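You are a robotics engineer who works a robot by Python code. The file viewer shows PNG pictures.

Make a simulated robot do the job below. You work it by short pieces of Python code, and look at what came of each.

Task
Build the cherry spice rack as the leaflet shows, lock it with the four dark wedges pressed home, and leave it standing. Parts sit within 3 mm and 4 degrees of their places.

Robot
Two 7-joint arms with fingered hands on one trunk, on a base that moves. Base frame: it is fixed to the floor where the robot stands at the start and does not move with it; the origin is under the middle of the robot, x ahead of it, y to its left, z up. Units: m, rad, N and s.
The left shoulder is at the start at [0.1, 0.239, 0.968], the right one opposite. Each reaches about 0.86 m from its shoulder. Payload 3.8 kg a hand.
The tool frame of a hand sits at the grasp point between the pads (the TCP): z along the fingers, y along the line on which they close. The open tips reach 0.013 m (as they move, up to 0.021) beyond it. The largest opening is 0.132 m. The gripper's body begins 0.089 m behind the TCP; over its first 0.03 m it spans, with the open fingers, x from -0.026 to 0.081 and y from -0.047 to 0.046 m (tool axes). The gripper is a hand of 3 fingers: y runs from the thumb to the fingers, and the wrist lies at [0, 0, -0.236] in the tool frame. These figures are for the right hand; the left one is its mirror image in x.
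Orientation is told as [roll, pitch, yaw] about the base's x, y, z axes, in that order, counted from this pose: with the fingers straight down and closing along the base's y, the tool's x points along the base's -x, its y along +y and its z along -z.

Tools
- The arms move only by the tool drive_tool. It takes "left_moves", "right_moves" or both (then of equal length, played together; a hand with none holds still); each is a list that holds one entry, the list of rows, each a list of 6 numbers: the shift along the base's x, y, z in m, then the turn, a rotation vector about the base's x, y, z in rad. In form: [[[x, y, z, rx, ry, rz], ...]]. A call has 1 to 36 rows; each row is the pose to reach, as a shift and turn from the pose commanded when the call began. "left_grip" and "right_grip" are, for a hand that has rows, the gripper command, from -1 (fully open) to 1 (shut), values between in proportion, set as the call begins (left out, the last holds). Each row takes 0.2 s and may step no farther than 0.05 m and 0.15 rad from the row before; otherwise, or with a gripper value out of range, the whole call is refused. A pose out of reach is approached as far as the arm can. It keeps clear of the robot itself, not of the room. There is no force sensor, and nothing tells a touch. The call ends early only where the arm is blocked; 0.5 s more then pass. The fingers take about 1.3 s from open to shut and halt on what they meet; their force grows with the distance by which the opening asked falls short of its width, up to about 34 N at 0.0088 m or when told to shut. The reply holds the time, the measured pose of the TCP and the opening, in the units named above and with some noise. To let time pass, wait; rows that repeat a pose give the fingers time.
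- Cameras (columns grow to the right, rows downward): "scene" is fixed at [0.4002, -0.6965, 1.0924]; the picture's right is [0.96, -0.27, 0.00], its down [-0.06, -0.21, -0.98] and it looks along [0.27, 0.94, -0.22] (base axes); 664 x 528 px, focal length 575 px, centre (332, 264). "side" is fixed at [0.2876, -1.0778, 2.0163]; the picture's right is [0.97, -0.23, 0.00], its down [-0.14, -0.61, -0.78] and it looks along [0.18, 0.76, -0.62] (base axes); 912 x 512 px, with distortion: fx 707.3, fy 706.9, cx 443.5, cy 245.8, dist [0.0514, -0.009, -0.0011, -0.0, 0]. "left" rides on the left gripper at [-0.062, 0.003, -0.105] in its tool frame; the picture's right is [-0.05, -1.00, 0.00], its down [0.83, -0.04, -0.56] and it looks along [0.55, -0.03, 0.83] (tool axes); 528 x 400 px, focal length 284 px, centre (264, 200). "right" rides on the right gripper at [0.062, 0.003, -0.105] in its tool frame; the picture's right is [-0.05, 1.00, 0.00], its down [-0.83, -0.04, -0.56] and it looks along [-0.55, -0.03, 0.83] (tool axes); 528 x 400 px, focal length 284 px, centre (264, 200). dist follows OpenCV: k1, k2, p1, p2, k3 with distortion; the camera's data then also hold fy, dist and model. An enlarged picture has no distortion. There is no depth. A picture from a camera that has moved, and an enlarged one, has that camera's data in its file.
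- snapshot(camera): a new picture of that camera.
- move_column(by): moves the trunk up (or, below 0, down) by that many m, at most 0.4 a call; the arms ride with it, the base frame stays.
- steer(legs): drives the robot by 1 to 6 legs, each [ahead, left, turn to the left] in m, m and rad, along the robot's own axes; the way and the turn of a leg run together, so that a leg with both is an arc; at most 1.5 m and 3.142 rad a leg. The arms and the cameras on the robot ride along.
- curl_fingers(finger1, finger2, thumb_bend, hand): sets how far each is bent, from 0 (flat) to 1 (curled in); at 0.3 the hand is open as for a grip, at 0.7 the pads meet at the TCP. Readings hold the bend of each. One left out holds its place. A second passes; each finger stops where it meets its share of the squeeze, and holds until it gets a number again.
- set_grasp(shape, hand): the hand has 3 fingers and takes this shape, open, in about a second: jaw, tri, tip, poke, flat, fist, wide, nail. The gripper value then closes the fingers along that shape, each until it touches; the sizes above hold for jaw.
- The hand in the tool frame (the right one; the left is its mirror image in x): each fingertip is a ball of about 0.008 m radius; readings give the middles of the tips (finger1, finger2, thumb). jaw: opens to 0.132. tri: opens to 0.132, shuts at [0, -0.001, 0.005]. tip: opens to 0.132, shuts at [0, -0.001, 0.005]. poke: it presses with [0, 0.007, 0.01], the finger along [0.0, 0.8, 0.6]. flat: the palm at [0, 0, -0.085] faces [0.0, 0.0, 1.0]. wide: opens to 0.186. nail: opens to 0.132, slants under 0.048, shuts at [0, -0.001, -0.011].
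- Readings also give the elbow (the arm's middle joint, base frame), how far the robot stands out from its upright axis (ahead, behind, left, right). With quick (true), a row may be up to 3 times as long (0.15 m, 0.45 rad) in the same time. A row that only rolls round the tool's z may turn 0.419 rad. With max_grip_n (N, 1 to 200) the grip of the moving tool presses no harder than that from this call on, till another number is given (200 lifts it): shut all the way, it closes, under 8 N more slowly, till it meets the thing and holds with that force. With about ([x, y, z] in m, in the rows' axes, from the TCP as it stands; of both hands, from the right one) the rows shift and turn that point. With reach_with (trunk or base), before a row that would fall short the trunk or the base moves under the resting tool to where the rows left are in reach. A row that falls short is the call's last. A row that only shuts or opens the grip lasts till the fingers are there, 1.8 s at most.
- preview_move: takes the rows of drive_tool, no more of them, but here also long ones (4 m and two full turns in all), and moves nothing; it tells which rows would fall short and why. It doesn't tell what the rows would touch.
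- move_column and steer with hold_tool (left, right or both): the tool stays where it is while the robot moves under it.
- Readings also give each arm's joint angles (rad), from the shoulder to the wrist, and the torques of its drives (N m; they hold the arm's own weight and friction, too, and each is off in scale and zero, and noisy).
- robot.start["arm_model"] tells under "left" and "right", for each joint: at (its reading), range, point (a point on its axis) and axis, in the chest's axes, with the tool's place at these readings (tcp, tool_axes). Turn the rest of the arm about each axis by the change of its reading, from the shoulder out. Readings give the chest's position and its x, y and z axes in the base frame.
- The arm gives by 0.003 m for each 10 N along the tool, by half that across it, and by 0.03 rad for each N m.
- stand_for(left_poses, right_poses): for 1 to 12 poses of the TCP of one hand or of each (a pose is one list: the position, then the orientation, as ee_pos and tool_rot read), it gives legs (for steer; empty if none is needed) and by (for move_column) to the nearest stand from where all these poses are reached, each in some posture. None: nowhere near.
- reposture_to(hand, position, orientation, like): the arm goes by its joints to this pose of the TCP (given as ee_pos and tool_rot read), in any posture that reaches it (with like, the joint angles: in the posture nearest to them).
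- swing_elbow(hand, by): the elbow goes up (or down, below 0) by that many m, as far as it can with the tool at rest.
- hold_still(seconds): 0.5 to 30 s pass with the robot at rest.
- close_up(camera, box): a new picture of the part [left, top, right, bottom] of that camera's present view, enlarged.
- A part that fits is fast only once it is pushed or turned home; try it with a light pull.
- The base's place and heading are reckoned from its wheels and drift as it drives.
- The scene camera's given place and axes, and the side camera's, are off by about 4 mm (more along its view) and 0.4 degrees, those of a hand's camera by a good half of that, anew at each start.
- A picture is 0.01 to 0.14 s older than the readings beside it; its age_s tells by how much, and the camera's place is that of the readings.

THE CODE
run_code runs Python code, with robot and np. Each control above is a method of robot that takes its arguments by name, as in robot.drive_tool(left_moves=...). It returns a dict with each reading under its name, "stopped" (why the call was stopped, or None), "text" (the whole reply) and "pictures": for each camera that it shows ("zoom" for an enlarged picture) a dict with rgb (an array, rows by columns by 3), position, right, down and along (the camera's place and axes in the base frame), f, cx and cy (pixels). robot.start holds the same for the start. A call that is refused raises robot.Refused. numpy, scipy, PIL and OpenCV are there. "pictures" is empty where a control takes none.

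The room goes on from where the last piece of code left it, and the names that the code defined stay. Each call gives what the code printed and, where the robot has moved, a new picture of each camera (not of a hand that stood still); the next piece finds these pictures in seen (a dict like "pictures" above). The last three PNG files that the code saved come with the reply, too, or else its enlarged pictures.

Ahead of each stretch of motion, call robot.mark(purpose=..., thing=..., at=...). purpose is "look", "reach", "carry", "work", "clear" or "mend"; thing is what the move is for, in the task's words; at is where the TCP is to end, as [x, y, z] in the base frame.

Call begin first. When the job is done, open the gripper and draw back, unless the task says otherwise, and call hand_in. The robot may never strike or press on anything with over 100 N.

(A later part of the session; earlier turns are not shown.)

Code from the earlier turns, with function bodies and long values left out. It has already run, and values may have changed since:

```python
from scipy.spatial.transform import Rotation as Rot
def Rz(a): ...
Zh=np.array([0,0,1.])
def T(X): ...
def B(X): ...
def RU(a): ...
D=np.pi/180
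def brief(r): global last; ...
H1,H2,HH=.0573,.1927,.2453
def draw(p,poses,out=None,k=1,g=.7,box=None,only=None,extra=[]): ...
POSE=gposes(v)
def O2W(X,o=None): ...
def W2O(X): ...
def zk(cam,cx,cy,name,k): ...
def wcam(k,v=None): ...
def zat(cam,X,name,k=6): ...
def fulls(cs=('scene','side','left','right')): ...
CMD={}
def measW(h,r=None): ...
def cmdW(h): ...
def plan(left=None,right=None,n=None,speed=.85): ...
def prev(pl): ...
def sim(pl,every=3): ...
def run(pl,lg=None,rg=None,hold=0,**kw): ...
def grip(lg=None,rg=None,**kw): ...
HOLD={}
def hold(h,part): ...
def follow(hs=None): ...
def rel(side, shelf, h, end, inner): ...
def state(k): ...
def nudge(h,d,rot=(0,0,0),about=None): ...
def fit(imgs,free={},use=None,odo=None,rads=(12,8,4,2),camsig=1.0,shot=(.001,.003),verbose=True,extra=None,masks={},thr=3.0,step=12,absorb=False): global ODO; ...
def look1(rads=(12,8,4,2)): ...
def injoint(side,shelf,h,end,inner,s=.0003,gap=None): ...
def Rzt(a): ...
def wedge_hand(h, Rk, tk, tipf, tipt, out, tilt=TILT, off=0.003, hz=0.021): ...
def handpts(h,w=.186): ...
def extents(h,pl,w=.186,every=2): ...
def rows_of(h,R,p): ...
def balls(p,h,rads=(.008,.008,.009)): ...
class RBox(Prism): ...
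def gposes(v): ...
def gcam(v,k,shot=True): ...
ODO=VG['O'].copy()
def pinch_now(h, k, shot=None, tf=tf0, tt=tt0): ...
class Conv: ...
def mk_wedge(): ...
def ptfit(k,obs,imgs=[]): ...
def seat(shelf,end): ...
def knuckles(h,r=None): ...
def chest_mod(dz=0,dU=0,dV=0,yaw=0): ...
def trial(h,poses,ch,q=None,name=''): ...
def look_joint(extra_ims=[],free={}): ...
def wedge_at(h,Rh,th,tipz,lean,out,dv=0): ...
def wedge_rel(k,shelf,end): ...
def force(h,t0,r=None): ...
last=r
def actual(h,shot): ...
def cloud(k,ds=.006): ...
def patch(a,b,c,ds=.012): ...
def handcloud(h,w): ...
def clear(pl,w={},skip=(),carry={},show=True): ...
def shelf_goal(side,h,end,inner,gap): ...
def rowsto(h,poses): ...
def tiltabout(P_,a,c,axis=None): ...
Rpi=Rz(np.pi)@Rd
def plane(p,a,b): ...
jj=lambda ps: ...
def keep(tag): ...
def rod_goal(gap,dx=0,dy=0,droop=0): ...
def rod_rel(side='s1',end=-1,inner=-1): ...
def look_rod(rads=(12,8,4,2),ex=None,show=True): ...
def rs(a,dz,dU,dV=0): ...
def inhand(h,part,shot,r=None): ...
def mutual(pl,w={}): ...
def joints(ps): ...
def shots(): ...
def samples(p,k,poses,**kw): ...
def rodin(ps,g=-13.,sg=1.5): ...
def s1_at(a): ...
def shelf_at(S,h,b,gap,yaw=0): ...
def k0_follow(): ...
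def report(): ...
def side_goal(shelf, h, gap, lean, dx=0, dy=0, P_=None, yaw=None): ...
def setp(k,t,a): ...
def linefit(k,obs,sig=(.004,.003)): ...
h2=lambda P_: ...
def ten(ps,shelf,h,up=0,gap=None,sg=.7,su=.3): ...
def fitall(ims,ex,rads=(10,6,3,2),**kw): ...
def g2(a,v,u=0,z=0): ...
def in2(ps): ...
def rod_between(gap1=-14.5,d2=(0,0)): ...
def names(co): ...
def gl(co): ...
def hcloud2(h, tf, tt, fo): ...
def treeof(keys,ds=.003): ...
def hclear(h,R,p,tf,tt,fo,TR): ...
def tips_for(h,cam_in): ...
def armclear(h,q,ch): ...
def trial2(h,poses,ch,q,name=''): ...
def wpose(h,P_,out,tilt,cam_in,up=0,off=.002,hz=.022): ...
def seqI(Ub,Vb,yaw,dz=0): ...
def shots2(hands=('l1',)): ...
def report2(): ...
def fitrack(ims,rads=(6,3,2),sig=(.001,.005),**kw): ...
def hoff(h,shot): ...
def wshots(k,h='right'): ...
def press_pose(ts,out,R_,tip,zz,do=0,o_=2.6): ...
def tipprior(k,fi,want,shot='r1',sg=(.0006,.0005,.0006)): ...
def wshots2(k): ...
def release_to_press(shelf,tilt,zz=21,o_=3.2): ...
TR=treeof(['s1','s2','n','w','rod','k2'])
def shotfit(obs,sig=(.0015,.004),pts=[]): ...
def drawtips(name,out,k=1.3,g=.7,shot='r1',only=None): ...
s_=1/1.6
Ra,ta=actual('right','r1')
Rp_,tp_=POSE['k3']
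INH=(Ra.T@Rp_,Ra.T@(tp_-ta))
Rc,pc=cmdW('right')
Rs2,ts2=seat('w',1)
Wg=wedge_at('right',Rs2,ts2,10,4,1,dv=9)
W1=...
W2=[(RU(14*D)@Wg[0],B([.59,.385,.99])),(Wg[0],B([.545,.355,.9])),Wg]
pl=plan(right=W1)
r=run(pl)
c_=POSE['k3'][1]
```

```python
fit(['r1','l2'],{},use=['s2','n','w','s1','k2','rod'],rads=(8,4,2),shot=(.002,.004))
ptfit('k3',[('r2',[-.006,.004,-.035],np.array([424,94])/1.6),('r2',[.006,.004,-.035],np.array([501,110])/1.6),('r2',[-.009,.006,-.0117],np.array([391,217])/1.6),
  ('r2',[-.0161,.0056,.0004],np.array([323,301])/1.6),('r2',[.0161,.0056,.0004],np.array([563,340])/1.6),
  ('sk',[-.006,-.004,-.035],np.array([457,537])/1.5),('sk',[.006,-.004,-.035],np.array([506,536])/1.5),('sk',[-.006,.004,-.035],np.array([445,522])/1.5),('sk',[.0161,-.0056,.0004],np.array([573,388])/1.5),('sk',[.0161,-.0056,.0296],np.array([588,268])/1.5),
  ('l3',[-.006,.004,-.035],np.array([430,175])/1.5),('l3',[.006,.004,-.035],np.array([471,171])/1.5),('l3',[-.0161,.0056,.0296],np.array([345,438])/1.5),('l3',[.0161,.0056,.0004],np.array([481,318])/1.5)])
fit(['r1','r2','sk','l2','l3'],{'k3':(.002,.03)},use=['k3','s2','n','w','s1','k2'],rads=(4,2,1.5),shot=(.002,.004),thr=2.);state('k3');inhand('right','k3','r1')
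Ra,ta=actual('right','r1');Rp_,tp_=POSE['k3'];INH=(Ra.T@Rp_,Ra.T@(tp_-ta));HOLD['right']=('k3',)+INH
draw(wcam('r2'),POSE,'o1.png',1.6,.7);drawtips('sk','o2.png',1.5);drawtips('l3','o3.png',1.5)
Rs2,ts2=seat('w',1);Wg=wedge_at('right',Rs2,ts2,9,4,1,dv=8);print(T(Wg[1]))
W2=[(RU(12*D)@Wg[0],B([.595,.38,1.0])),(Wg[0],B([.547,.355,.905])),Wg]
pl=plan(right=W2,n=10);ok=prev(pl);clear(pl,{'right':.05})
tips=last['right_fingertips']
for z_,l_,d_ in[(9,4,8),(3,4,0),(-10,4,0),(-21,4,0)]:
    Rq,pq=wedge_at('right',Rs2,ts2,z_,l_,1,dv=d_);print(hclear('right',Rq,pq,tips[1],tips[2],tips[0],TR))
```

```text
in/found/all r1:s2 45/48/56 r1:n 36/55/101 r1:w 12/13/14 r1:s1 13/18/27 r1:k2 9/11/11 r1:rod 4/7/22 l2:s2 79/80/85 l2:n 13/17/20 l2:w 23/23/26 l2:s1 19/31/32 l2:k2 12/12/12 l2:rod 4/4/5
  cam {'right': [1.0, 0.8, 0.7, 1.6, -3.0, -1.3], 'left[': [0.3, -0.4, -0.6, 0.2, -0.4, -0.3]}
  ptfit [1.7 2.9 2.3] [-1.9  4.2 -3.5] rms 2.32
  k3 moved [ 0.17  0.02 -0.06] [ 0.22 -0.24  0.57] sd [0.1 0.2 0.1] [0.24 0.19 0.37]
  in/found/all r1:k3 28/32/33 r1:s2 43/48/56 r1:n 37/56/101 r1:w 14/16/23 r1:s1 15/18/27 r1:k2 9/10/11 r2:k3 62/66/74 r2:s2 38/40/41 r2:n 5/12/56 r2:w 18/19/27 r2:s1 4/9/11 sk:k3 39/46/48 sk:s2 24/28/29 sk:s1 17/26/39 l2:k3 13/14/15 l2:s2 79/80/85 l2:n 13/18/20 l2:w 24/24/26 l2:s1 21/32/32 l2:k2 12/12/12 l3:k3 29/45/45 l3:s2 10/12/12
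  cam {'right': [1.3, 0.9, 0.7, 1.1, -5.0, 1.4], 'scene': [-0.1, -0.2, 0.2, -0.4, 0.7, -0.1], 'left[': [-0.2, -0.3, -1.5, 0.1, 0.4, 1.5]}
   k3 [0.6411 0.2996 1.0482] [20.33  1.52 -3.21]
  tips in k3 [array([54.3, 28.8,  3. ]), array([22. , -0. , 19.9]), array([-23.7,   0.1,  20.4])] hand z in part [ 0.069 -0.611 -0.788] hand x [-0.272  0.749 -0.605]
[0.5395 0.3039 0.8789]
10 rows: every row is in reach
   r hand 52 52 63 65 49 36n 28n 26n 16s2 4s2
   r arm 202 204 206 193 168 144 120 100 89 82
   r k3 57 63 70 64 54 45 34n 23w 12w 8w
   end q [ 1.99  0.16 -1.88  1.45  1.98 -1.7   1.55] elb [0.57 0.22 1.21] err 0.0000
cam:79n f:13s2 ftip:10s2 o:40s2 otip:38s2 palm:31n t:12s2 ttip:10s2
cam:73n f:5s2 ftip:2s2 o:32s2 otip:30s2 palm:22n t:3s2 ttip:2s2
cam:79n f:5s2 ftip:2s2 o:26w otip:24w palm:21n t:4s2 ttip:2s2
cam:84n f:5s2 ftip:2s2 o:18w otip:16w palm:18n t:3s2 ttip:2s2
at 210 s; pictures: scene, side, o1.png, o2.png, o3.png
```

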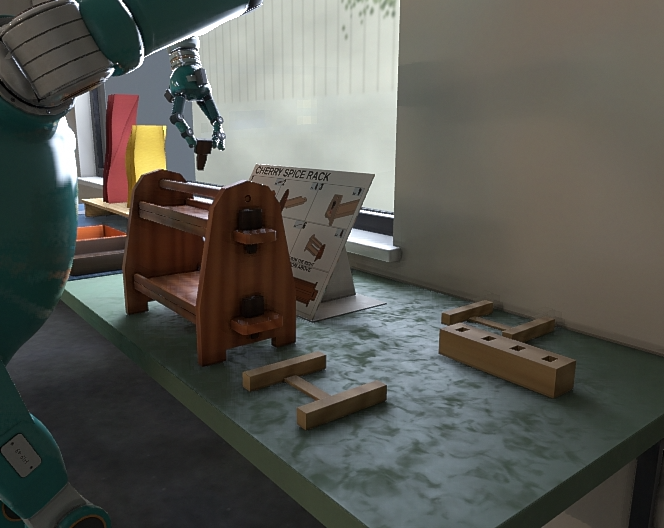

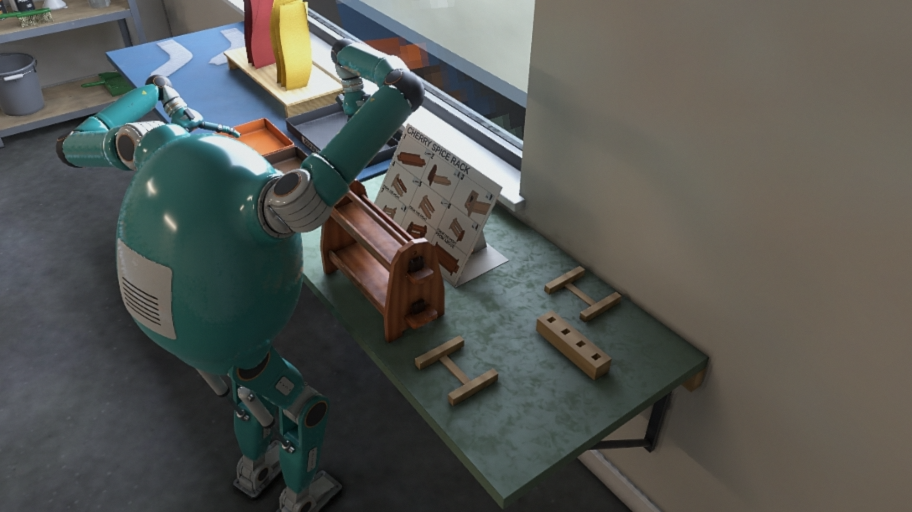

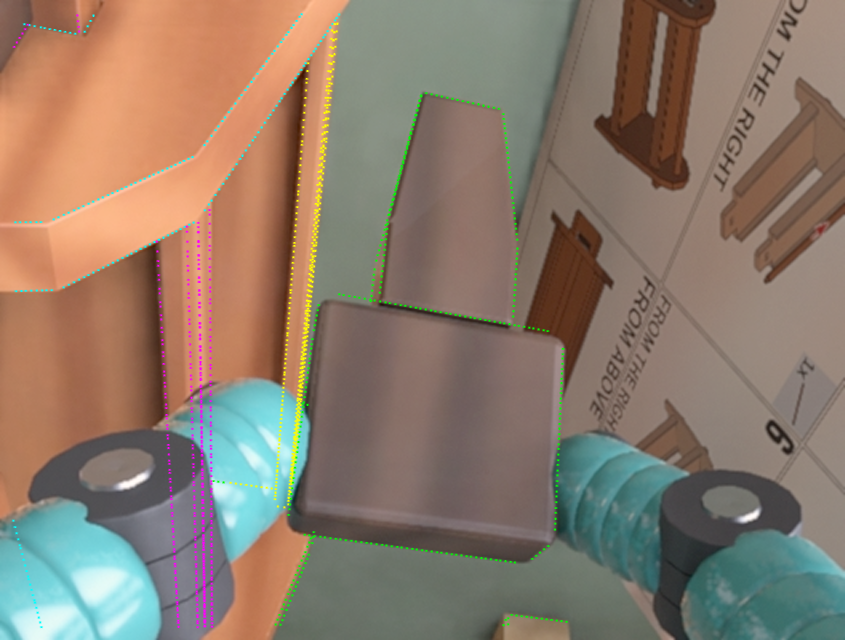

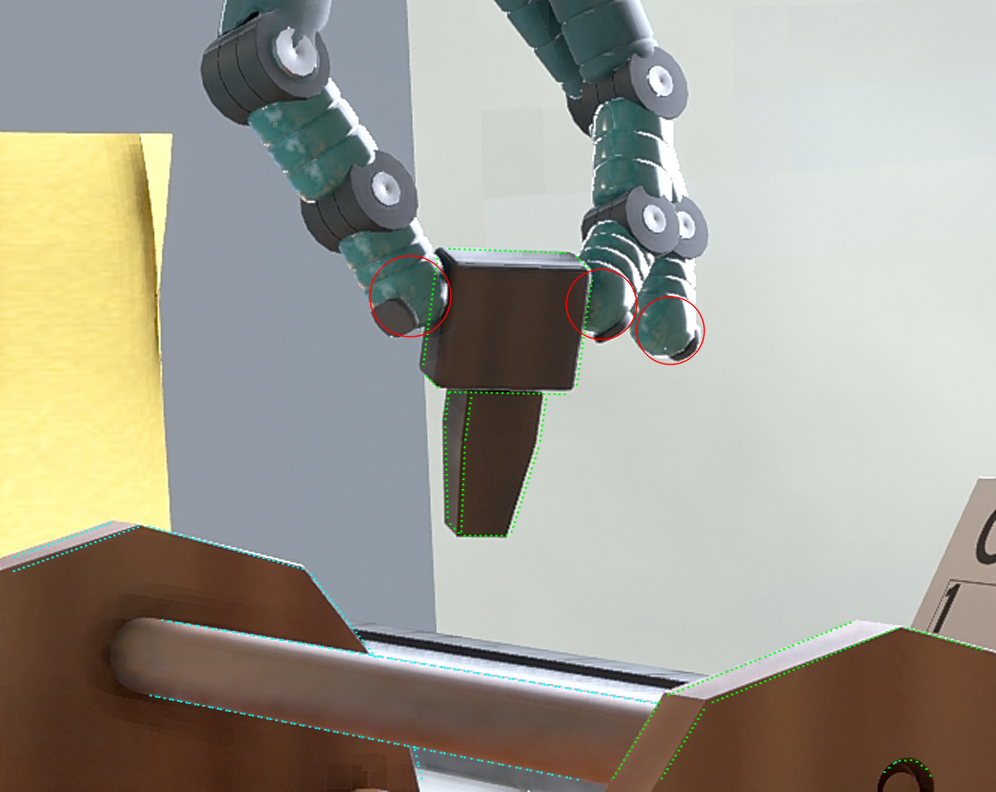

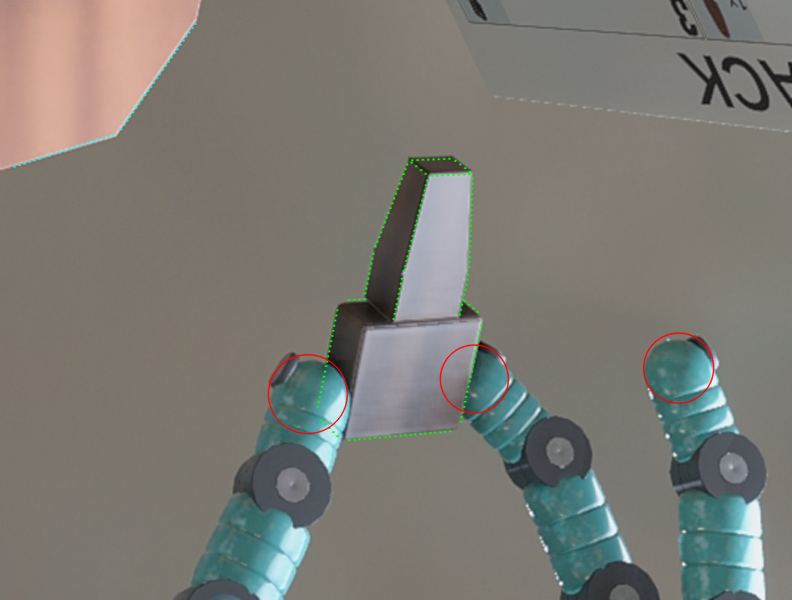

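```python
Wg=wedge_at('right',Rs2,ts2,9,5,1,dv=7)
W2=[(RU(12*D)@Wg[0],B([.595,.38,1.0])),(Wg[0],B([.547,.355,.905])),Wg]
pl=plan(right=W2,n=11);ok=prev(pl)
robot.mark(purpose='carry',thing='dark wedge, to the lower left tenon',at=list(map(float,pl['right'][1][-1])))
r=run(pl);print(r['right_fingertips']);fulls()
Ra,ta=measW('right');POSE['k3']=(Ra@INH[0],ta+Ra@INH[1]);ims=wshots2('k3')
fit(['r1','r2','l2','l3'],{},use=['s2','n','w','s1','k2'],rads=(8,4,2),shot=(.002,.004))
Ra,ta=actual('right','r1');POSE['k3']=(Ra@INH[0],ta+Ra@INH[1])
fit(['r1','r2','l2','l3'],{'k3':(.002,.04),'s2':(.0005,.003),'w':(.0005,.003)},use=['s2','n','w','s1','k3','k2'],rads=(5,3,2),shot=(.002,.004),thr=2.)
wedge_rel('k3','w',1);inhand('right','k3','r1');inhand('right','s2','r1');rel('s2','w',H1,1,1);Qo,do=hoff('right','r1');print((T(Rot.from_matrix(Qo).as_rotvec())/D).round(2),T(do)*1e3)
draw(wcam('r2'),POSE,'o1.png',1.6,.7);draw(wcam('l3'),POSE,'o2.png',1.6,.7)
```

```text
11 rows: every row is in reach
t 213.1 stopped None
  l T [0.3491 0.7067 0.9509] w 0.1854 q [-0.12  1.18  0.48  1.75 -1.02  1.72  0.13] elb [0.026 0.751 1.056]
  r T [0.5374 0.3134 0.8792] w 0.0693 q [ 1.98  0.13 -1.9   1.42  1.99 -1.7   1.53] elb [0.569 0.224 1.218]
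   right lag mm [-0.2  3.1  0.6] deg [0.19 0.02 0.07]
[[0.0114, 0.0601, 0.0056], [-0.0116, 0.0198, 0.0077], [0.0006, -0.0241, 0.0041]]
  in/found/all r1:s2 36/36/52 r1:n 16/23/31 r1:w 27/32/34 r1:k2 9/12/16 r2:s2 7/8/11 r2:w 29/40/41 l2:s2 64/67/85 l2:n 4/4/20 l2:w 23/23/26 l2:s1 20/31/31 l2:k2 3/6/12 l3:s2 65/69/79 l3:w 38/46/51
  cam {'right': [0.6, -1.0, 1.2, 1.2, 1.2, 0.7], 'left[': [0.0, 0.9, -1.2, 1.6, 0.1, 0.1]}
  k3 moved [ 0.07  0.16 -0.39] [0.28 0.04 0.17] sd [0.2 0.4 0.2] [0.4  0.19 0.59]
  s2 moved [ 0.   -0.05 -0.24] [-0.    0.07 -0.05] sd [0.3 0.3 0.2] [0.13 0.1  0.13]
  w moved [-0.07 -0.08 -0.47] [-0.05 -0.01 -0.  ] sd [0.3 0.3 0.3] [0.1  0.13 0.11]
  in/found/all r1:s2 41/41/57 r1:n 16/30/31 r1:w 28/34/35 r1:k3 28/34/34 r1:k2 9/12/15 r2:s2 8/9/12 r2:w 35/42/42 r2:k3 49/57/61 l2:s2 65/68/85 l2:n 5/5/20 l2:w 22/24/26 l2:s1 21/32/32 l2:k3 13/15/15 l2:k2 2/5/12 l3:s2 69/72/79 l3:w 36/47/51 l3:k3 38/49/50
  cam {'right': [0.6, -1.8, 0.9, -2.1, 1.6, -0.3], 'left[': [0.3, -0.7, -1.1, -0.2, -0.1, -0.6]}
  wedge tip vs hole mm [0.1 7.5 8.8] head [ 0.1 10.3 43.7] turn [-4.6  0.   0.2]
  tips in k3 [array([54.2, 28.9,  2.9]), array([21.9,  0.2, 20. ]), array([-23.8,   0.4,  20.5])] hand z in part [ 0.068 -0.618 -0.783] hand x [-0.27   0.744 -0.611]
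  tips in s2 [array([ 54. , 108.7, -53.7]), array([ 21.8, 128. , -26.3]), array([-23.9, 128.5, -26.2])] hand z in part [ 0.073 -0.731  0.678] hand x [-0.275 -0.669 -0.691]
  tenon end vs slot: across -0.17  up -0.45  gap -54.43 mm; turn about U,V,Z [-0.04 -0.08  0.16]
[-0.08  0.    0.12] [-0.107   0.4141 -0.6638]
at 213 s; pictures: scene, right, side, o1.png, o2.png
```

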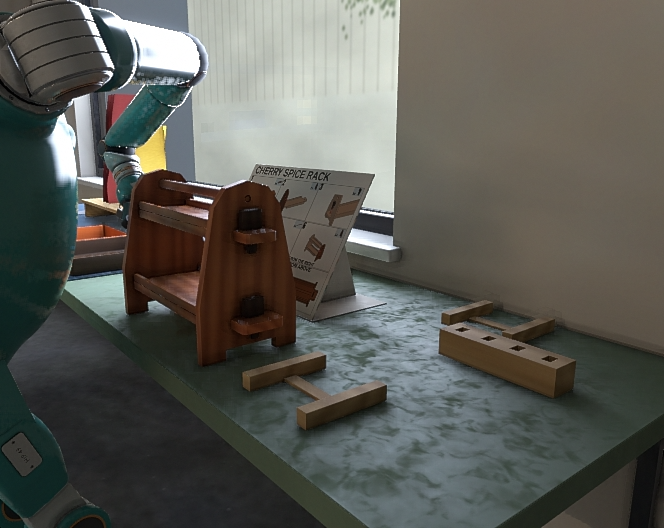

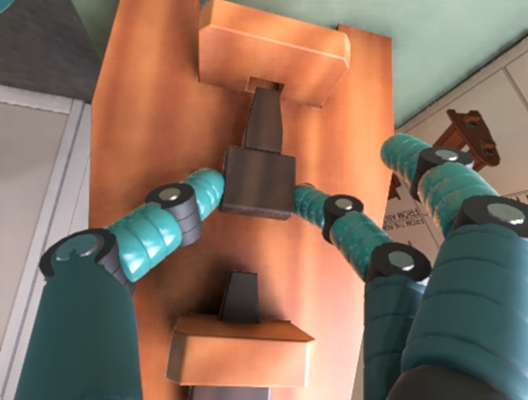

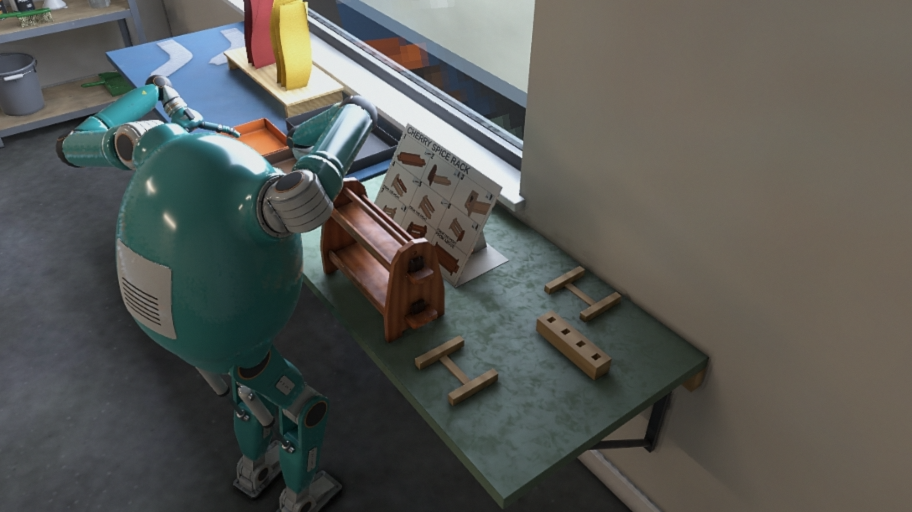

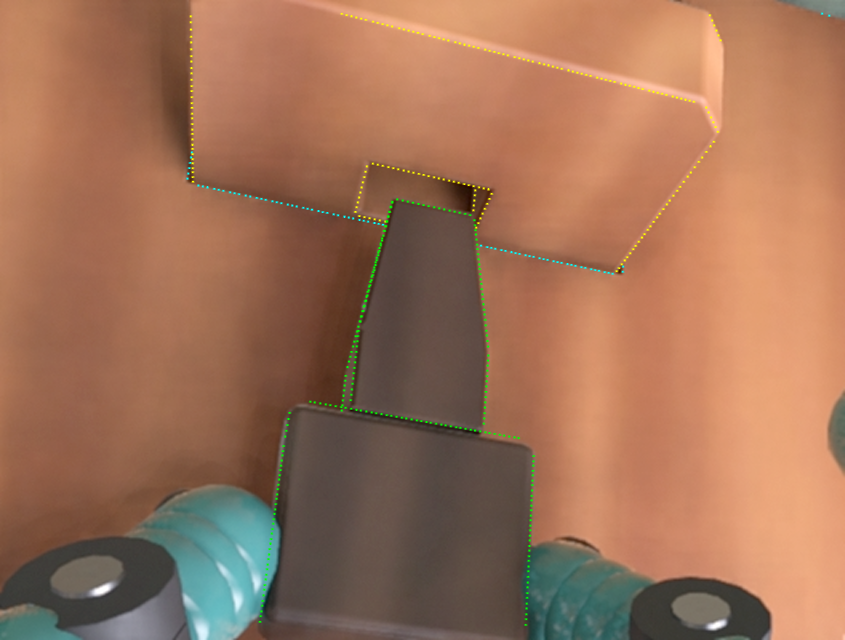

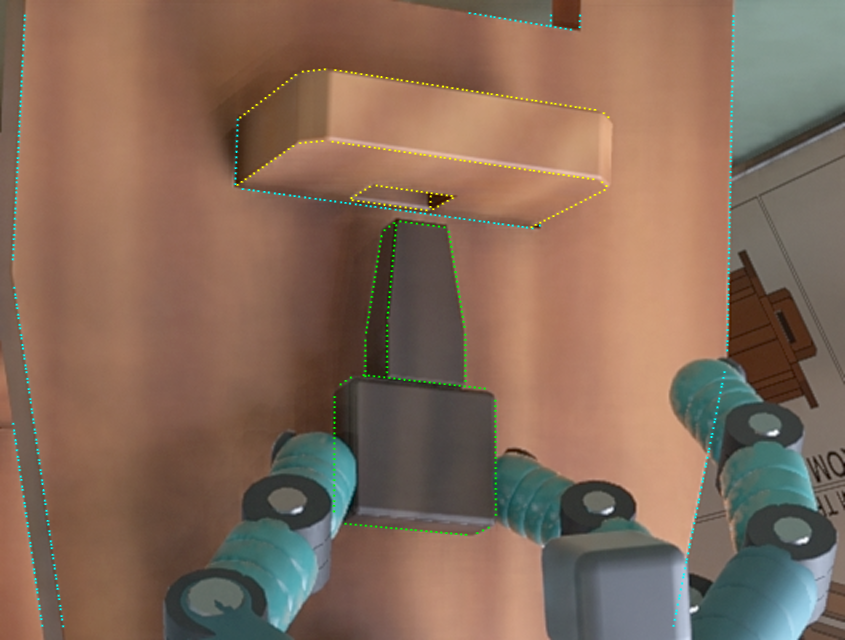

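```python
hold('right','k3');Rs2,ts2=seat('w',1)
ps_=[wedge_at('right',Rs2,ts2,z_,l_,1,dv=d_) for z_,l_,d_ in[(7,4.7,4),(3.5,4.8,.8),(-2,4.8,.3),(-10,4.8,0),(-17,4.8,-.4),(-20.5,4.8,-.6)]]
pl=rowsto('right',ps_);prev(pl);tr0=np.array(last['right_joint torques'])
robot.mark(purpose='carry',thing='dark wedge, into the lower left tenon',at=list(map(float,pl['right'][1][-1])))
r=run(pl);force('right',tr0);print(r['right_fingertips']);follow();fulls()
ims=wshots2('k3')
fit(['r1','r2'],{},use=['s2','n','w','k2'],rads=(8,4,2),shot=(.002,.004))
fit(['r1','r2','l2','l3'],{'k3':(.002,.04),'s2':(.0005,.003),'w':(.0005,.003)},use=['s2','n','w','s1','k3','k2'],rads=(7,4,2),shot=(.002,.004),thr=2.)
wedge_rel('k3','w',1);inhand('right','k3','r1');inhand('right','s2','r1');rel('s2','w',H1,1,1)
draw(wcam('r2'),POSE,'o1.png',1.6,.7);draw(wcam('l3'),POSE,'o2.png',1.6,.7)
```

```text
6 rows: every row is in reach
t 214.8 stopped None
  l T [0.3489 0.7069 0.9507] w 0.1854 q [-0.12  1.18  0.47  1.75 -1.02  1.72  0.13] elb [0.026 0.751 1.056]
  r T [0.5373 0.3039 0.851 ] w 0.0719 q [ 1.92  0.12 -1.93  1.4   1.95 -1.66  1.54] elb [0.569 0.228 1.197]
   right lag mm [-0.2  1.5  1.8] deg [ 0.26  0.18 -0.02]
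  force by right hand ~ [ 0.9 -2.2  0.8]
[[0.0114, 0.0601, 0.0056], [-0.012, 0.0181, 0.0068], [-0.0002, -0.026, 0.005]]
  in/found/all r1:s2 48/49/74 r1:w 34/36/38 r1:k2 9/14/15 r2:s2 21/24/26 r2:w 44/49/52
  cam {'right': [0.5, -1.6, -0.5, -3.6, -2.3, -0.6]}
  k3 moved [-0.59 -0.73  0.71] [ 0.13 -1.72  1.7 ] sd [0.2 0.6 0.3] [1.48 0.41 1.12]
  s2 moved [0.01 0.28 0.26] [ 0.22 -0.01 -0.02] sd [0.3 0.3 0.2] [0.12 0.09 0.12]
  w moved [ 0.05 -0.2   0.09] [0.02 0.02 0.02] sd [0.3 0.3 0.3] [0.1  0.12 0.11]
  in/found/all r1:s2 48/49/71 r1:w 34/36/38 r1:k3 18/23/23 r1:k2 9/14/15 r2:s2 24/26/26 r2:w 44/51/53 r2:k3 22/38/42 l2:s2 63/64/83 l2:n 6/7/20 l2:w 19/22/24 l2:s1 21/31/31 l2:k3 8/10/10 l2:k2 5/9/12 l3:s2 92/94/104 l3:w 31/42/45 l3:k3 24/30/32
  cam {'right': [0.4, -1.1, -0.5, -1.2, -2.0, -0.4], 'left[': [0.2, -1.0, -1.1, -0.5, 0.3, -1.1]}
  wedge tip vs hole mm [  0.6  -1.  -19.9] head [-0.6  1.8 14.9] turn [-4.7 -1.8  1.6]
  tips in k3 [array([57. , 30.1,  1.5]), array([22.9,  2.3, 20.9]), array([-22.8,   2.4,  21.9])] hand z in part [ 0.022 -0.619 -0.785] hand x [-0.27   0.753 -0.601]
  tips in s2 [array([ 55.3,  79.8, -47.6]), array([ 21.4, 100.5, -20.4]), array([-24.3, 100. , -19. ])] hand z in part [ 0.067 -0.728  0.683] hand x [-0.272 -0.671 -0.689]
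  tenon end vs slot: across -0.20  up -0.73  gap -54.16 mm; turn about U,V,Z [-0.23 -0.05  0.2 ]
at 215 s; pictures: scene, right, side, o1.png, o2.png
```

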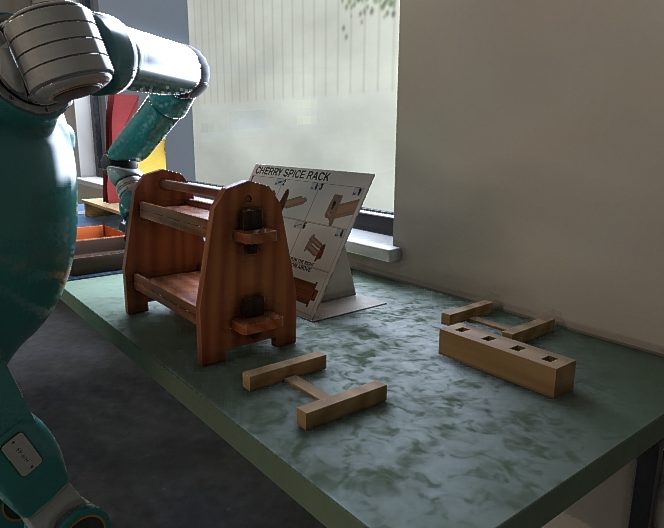

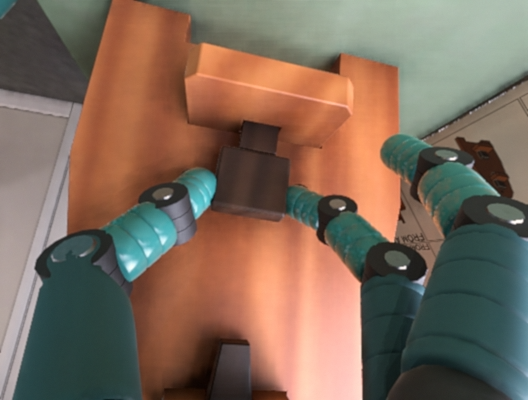

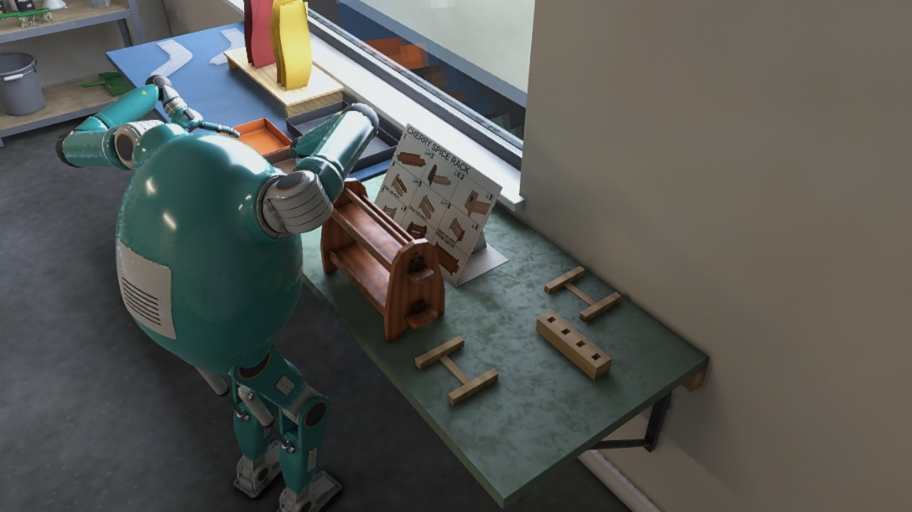

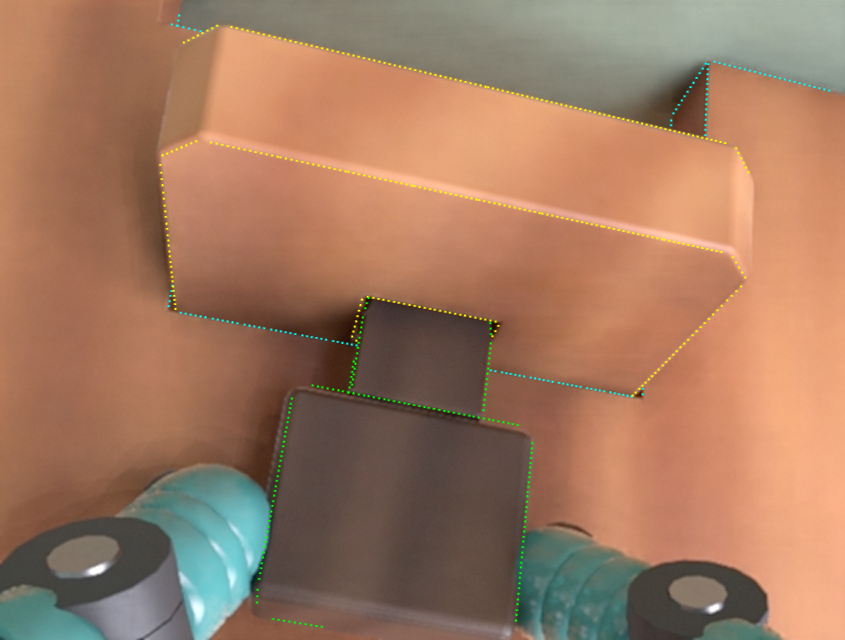

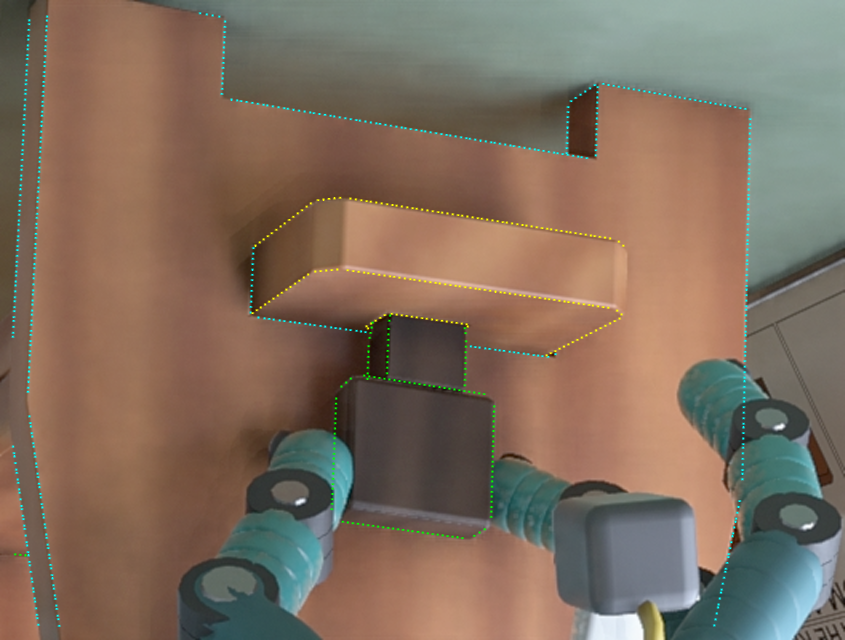

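```python
HOLD.pop('right')
robot.mark(purpose='clear',thing='dark wedge',at=list(map(float,CMD['right'][1])))
r=run(rowsto('right',[nudge('right',[0,1,0]),nudge('right',[0,2,0])]),rg=.55);print(r['right_fingertips'],r['right_bend'],r['right_shape']);fulls()
Rs2,ts2=seat('w',1);POSE['k3']=(Rs2,ts2+Zh*.0015);ims=wshots2('k3')
fit(['r1','r2'],{},use=['s2','n','w','k2'],rads=(8,4,2),shot=(.002,.004))
draw(wcam('r2'),POSE,'o1.png',1.6,.7);draw(wcam('l3'),POSE,'o2.png',1.6,.7)
```

```text
t 215.7 stopped None
  l T [0.3491 0.7068 0.9508] w 0.1854 q [-0.12  1.18  0.47  1.75 -1.02  1.72  0.13] elb [0.026 0.751 1.056]
  r T [0.5371 0.3057 0.8512] w 0.0386 q [ 1.92  0.11 -1.93  1.39  1.95 -1.67  1.53] elb [0.568 0.228 1.195]
   right lag mm [-0.4  1.4  2. ] deg [ 0.31  0.06 -0.02]
[[0.0122, 0.0513, 0.0044], [-0.012, 0.0202, 0.0081], [0.0, -0.0268, 0.0047]] [0.44, 0.62, 0.61] wide
  in/found/all r1:s2 42/44/66 r1:w 33/35/36 r1:k2 9/13/15 r2:s2 28/31/32 r2:w 46/49/52
  cam {'right': [1.4, -1.7, 0.7, 1.1, -1.8, -0.9]}
at 216 s; pictures: scene, right, side, o1.png, o2.png
```

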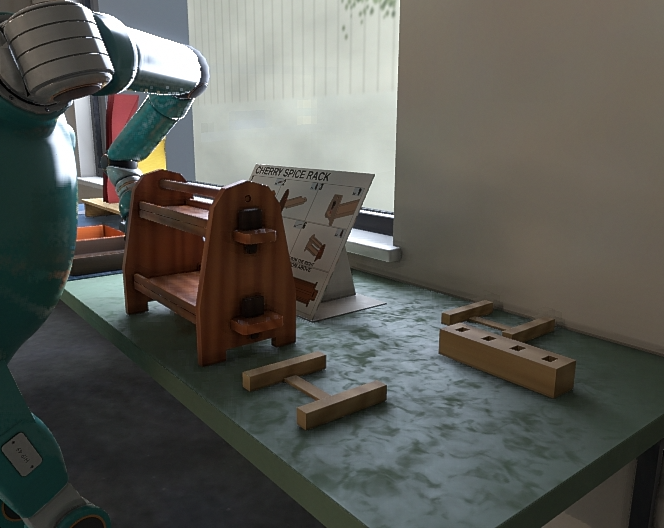

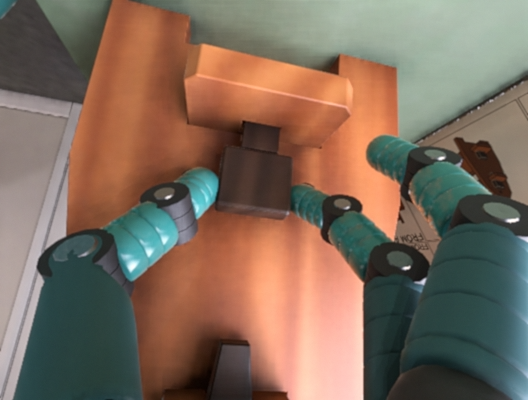

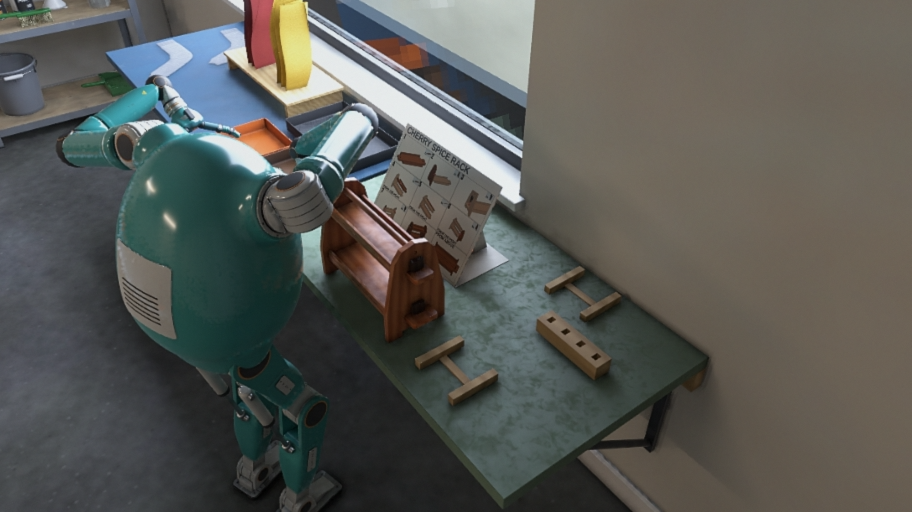

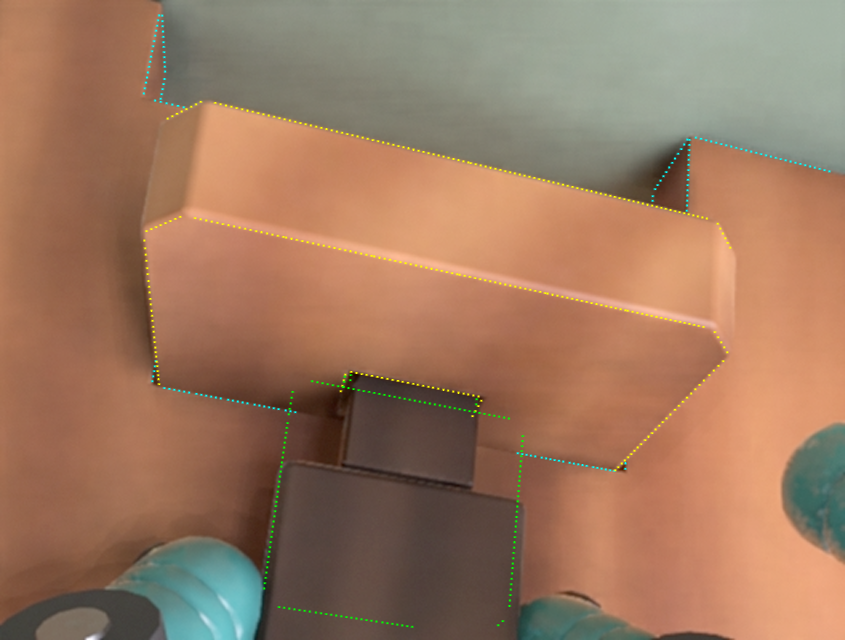

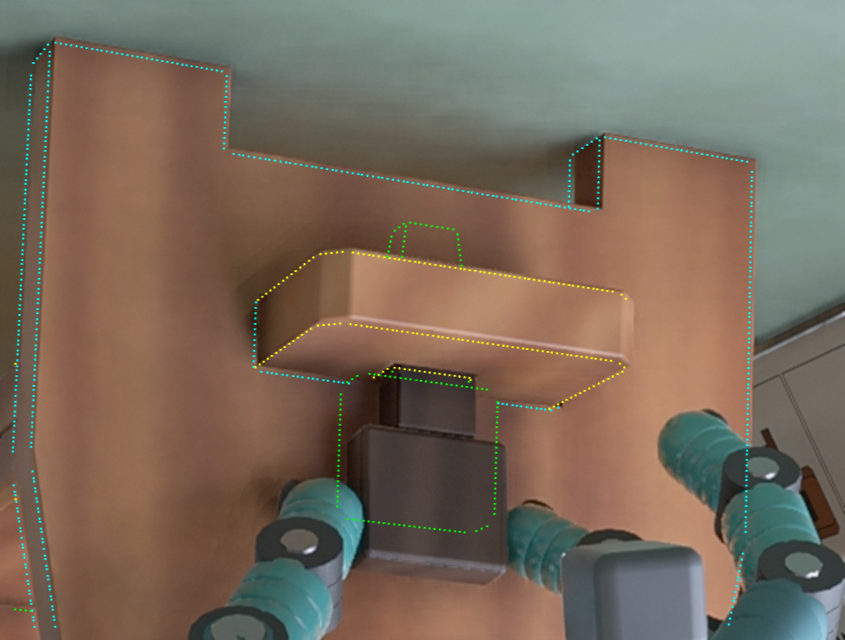

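```python
r=grip(rg=.42);fulls()
ims=wshots2('k3')
fit(['r1','r2'],{},use=['s2','n','w','k2'],rads=(8,4,2),shot=(.002,.004))
draw(wcam('r2'),POSE,'o1.png',1.6,.7);draw(wcam('l3'),POSE,'o2.png',1.6,.7)
```

```text
t 220.8 stopped None
  l T [0.349  0.7069 0.9507] w 0.1854 q [-0.12  1.18  0.47  1.75 -1.02  1.72  0.13] elb [0.026 0.751 1.056]
  r T [0.5378 0.3063 0.8511] w 0.0379 q [ 1.92  0.11 -1.93  1.38  1.96 -1.67  1.54] elb [0.569 0.228 1.196]
   right [[0.0121, 0.0351, 0.0059], [-0.0125, 0.0226, 0.0066], [0.0001, -0.0321, 0.0048]] [0.53, 0.6, 0.58]
  in/found/all r1:s2 40/43/66 r1:w 33/35/36 r1:k2 11/15/16 r2:s2 24/26/29 r2:w 43/47/52
  cam {'right': [0.9, 0.0, 0.4, -0.7, -2.6, -0.6]}
at 222 s; pictures: scene, side, o1.png, o2.png
```

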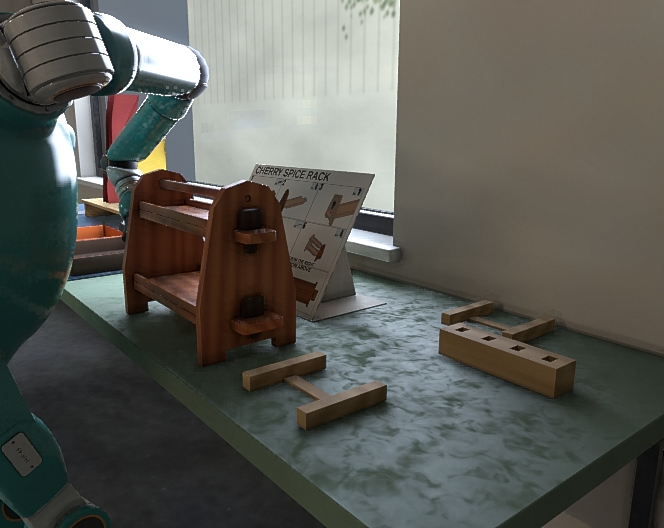

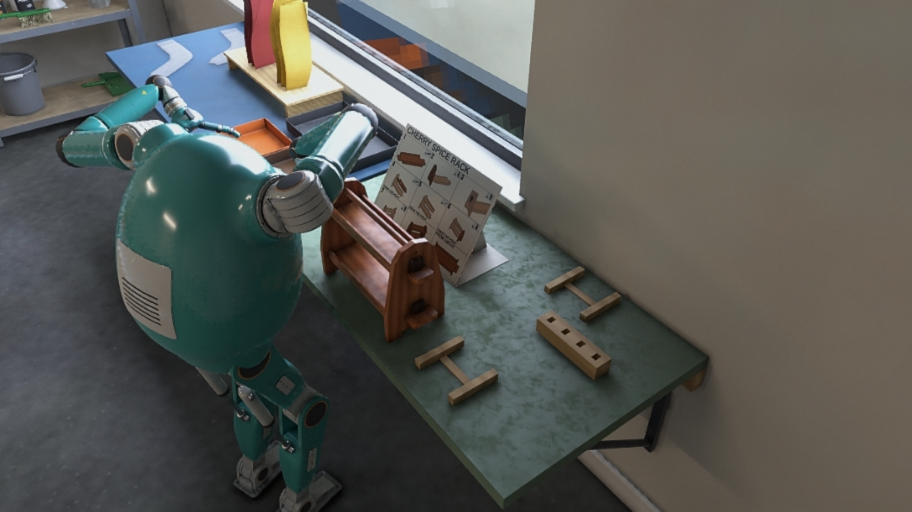

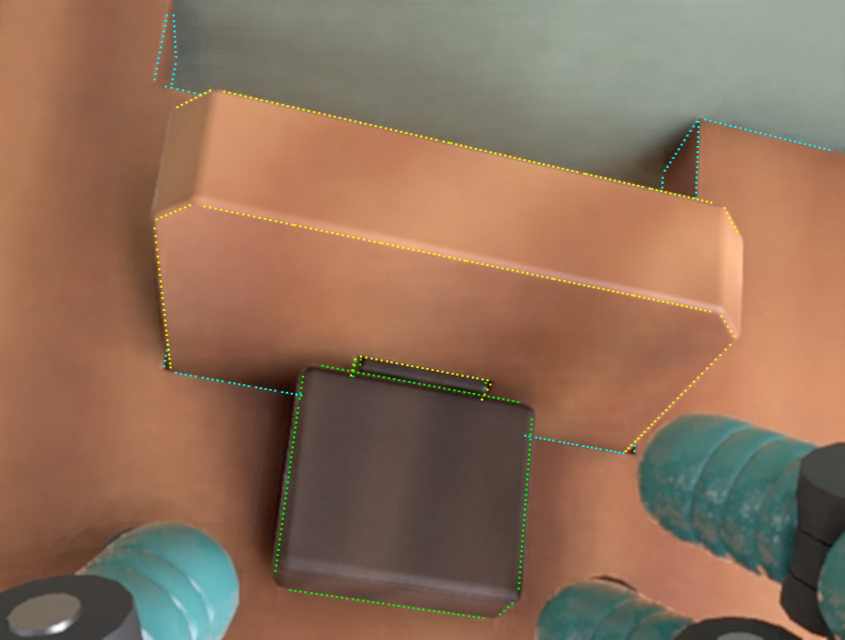

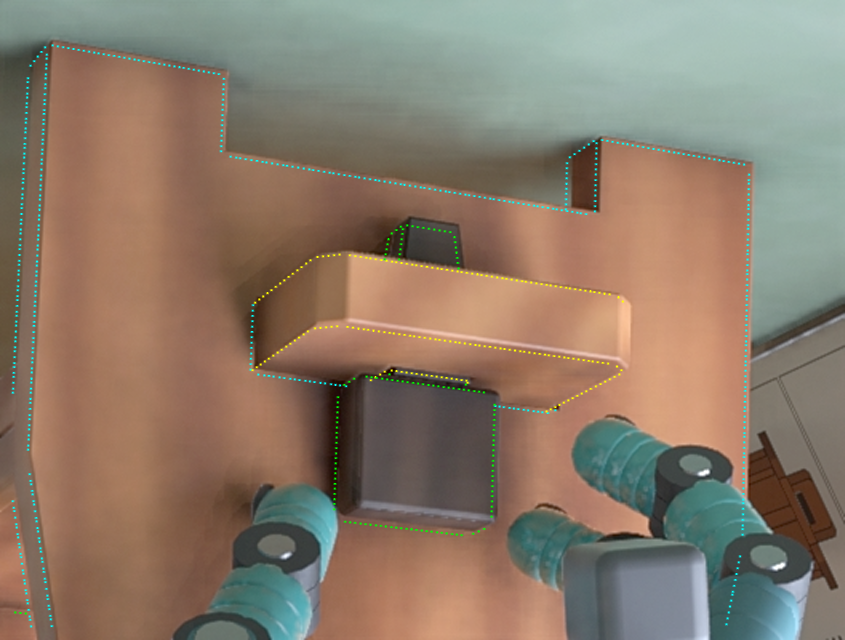

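```python
s__=robot.snapshot(camera='right');print([k for k in s__ if k!='text']);print(s__['text'][:300])
fulls();ims=wshots2('k3')
fit(['r1','r2','l2','l3'],{},use=['s2','n','w','s1','k2'],rads=(6,3,2),shot=(.002,.004))
fit(['r1','r2','l2','l3'],{'k3':(.002,.02),'s2':(.0005,.003),'w':(.0005,.003)},use=['s2','n','w','s1','k3','k2'],rads=(4,3,2),shot=(.002,.004),thr=2.)
wedge_rel('k3','w',1);rel('s2','w',H1,1,1)
drawtips('r1','o1.png',1.6);drawtips('l3','o2.png',1.6)
```

```text
['stopped', 'taken', 'pictures']
taken
  in/found/all r1:s2 39/43/66 r1:w 34/35/36 r1:k2 10/14/16 r2:s2 23/29/32 r2:w 45/48/52 l2:s2 61/61/83 l2:n 4/5/20 l2:w 18/19/24 l2:s1 21/31/31 l2:k2 4/6/12 l3:s2 90/90/101 l3:w 36/41/45
  cam {'right': [0.9, 0.1, 0.5, 0.0, -2.1, -0.3], 'left[': [-0.0, -0.7, -0.9, -0.2, 0.3, 0.4]}
  k3 moved [-0.63  2.3   0.43] [ 0.15  0.2  -1.26] sd [0.2 0.5 0.2] [0.79 0.35 0.93]
  s2 moved [0.08 0.08 0.02] [ 0.   -0.02  0.01] sd [0.3 0.4 0.2] [0.13 0.1  0.12]
  w moved [-0.05 -0.17  0.01] [-0.01  0.05  0.02] sd [0.3 0.3 0.4] [0.11 0.12 0.11]
  in/found/all r1:s2 38/43/65 r1:w 30/32/33 r1:k3 15/17/18 r1:k2 9/14/15 r2:s2 28/31/32 r2:w 39/43/46 r2:k3 32/36/41 l2:s2 64/65/83 l2:n 5/6/20 l2:w 20/22/23 l2:s1 21/31/31 l2:k3 5/7/9 l2:k2 6/9/12 l3:s2 92/93/101 l3:w 34/39/41 l3:k3 23/29/34
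  cam {'right': [0.5, 0.2, 0.7, 1.3, -0.4, 0.1], 'left[': [0.1, -0.5, -1.0, -0.1, 0.2, 0.5]}
  wedge tip vs hole mm [ -0.6   2.6 -33. ] head [-0.5  2.5  2. ] turn [ 0.2  0.2 -1.3]
  tenon end vs slot: across -0.38  up -0.78  gap -53.92 mm; turn about U,V,Z [-0.25  0.01  0.21]
at 225 s; pictures: o1.png, o2.png
```

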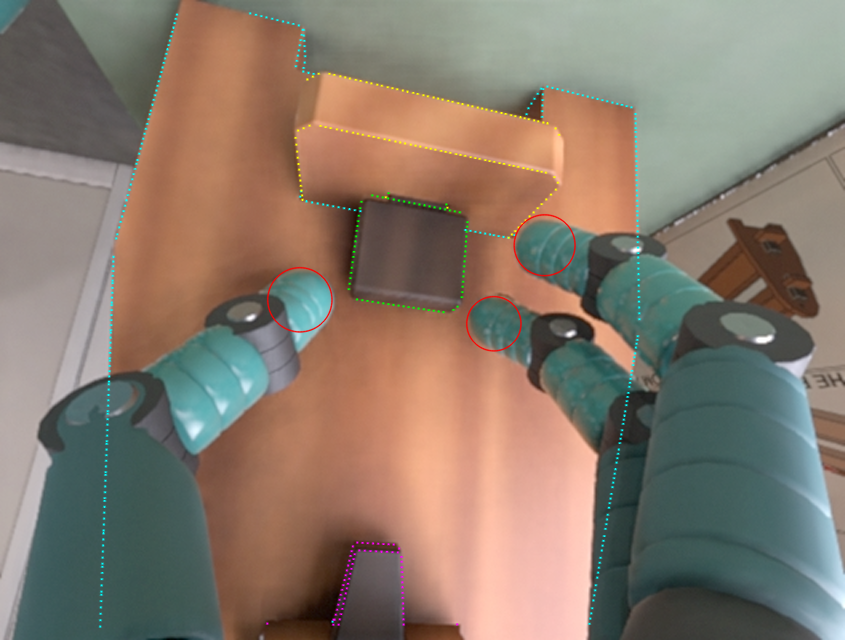

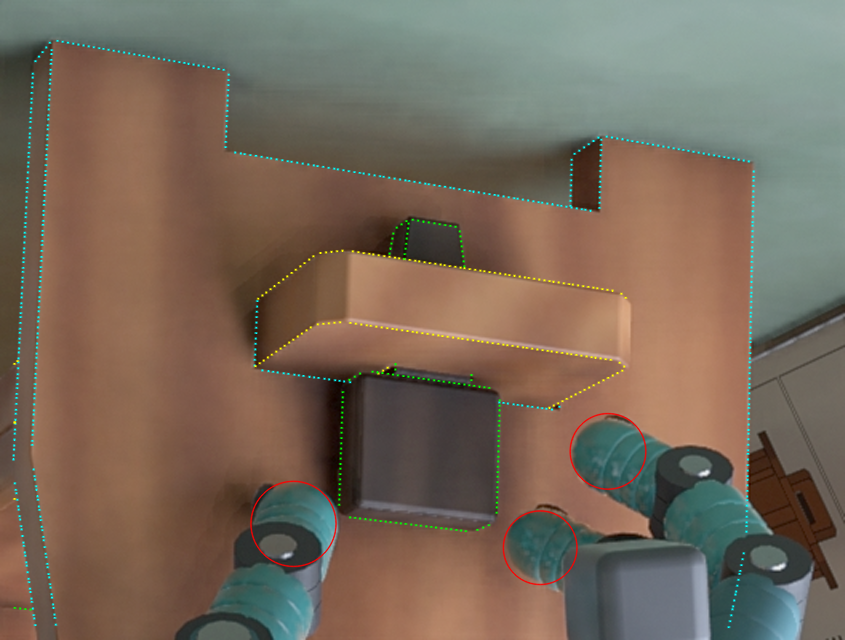

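```python
POSE['k3']=(seat('w',1)[0],seat('w',1)[1]+B([0,.0003,.0014]))
Rc,pc=cmdW('right');Qo,do=hoff('right','r1');print(T(do)*1e3)
Rs_,ts_=seat('w',1);Rpr=RU(-45*D)@Rpi;tips=last['right_fingertips'];tp=np.array(tips[1])
Pp=press_pose(ts_+B([-.002,0,0]),1,Rpr,tp,12,do*.7,3.4)
pl=plan(right=[nudge('right',[0,3,7]),(Rot.from_matrix([Rc,Rpr]).mean([.75,.25]).as_matrix(),pc+B([-.003,.005,.015])),Pp],n=5)
for i in range(len(pl['right'][1])):
    R_=Rz(ODO[2])@pl['right'][0][i].as_matrix();p_=O2W(pl['right'][1][i])+do
    print([(T(R_@np.array(a)+p_-ts_)*1e3).round(1) for a in tips],hclear('right',R_,p_,tips[1],tips[2],tips[0],TR))
ok=prev(pl);clear(pl,{'right':.04})
Rq,pq=press_pose(ts_+B([-.002,0,0]),1,Rpr,tp,1,0,3.);print(hclear('right',Rq,pq,tips[1],tips[2],tips[0],TR))
```

```text
[1.1121 1.6036 0.3634]
[array([31.2, 32.1, 27.8]), array([25.5, 11.7, 45.5]), array([-30.6,   9.2,  45.6])] cam:87n f:13s2 ftip:10s2 o:21w otip:19w palm:30n t:8s2 ttip:7s2
[array([28.9, 31.9, 34.8]), array([21.1, 12. , 52.4]), array([-35. ,  13.2,  50.3])] cam:89n f:13s2 ftip:10s2 o:28w otip:26w palm:35n t:13s2 ttip:11s2
[array([23.6, 29.4, 35.6]), array([13.9, 10.3, 53. ]), array([-41.9,  15.2,  48.6])] cam:91n f:11s2 ftip:8s2 o:29w otip:27w palm:35n t:15s2 ttip:13s2
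[array([15.4, 24.6, 34.6]), array([ 3.8,  6.3, 51.7]), array([-51.3,  14.8,  45.1])] cam:92n f:7s2 ftip:4s2 o:25s2 otip:22s2 palm:32n t:15s2 ttip:13s2
[array([10.8, 21.8, 33.2]), array([-1.7,  3.9, 50.1]), array([-56.4,  14.1,  42.5])] cam:92n f:4s2 ftip:2s2 o:22s2 otip:20s2 palm:30n t:14s2 ttip:12s2
5 rows: every row is in reach
   r hand 3s2 7s2 6s2 1s2 0s2
   r arm 68 72 71 68 66
   end q [ 1.93  0.09 -1.91  1.39  2.03 -1.7   1.84] elb [0.57 0.23 1.19] err 0.0000
cam:97n f:3s2 ftip:1s2 o:16w otip:13w palm:26n t:13s2 ttip:11s2
at 227 s; pictures: scene, side
```

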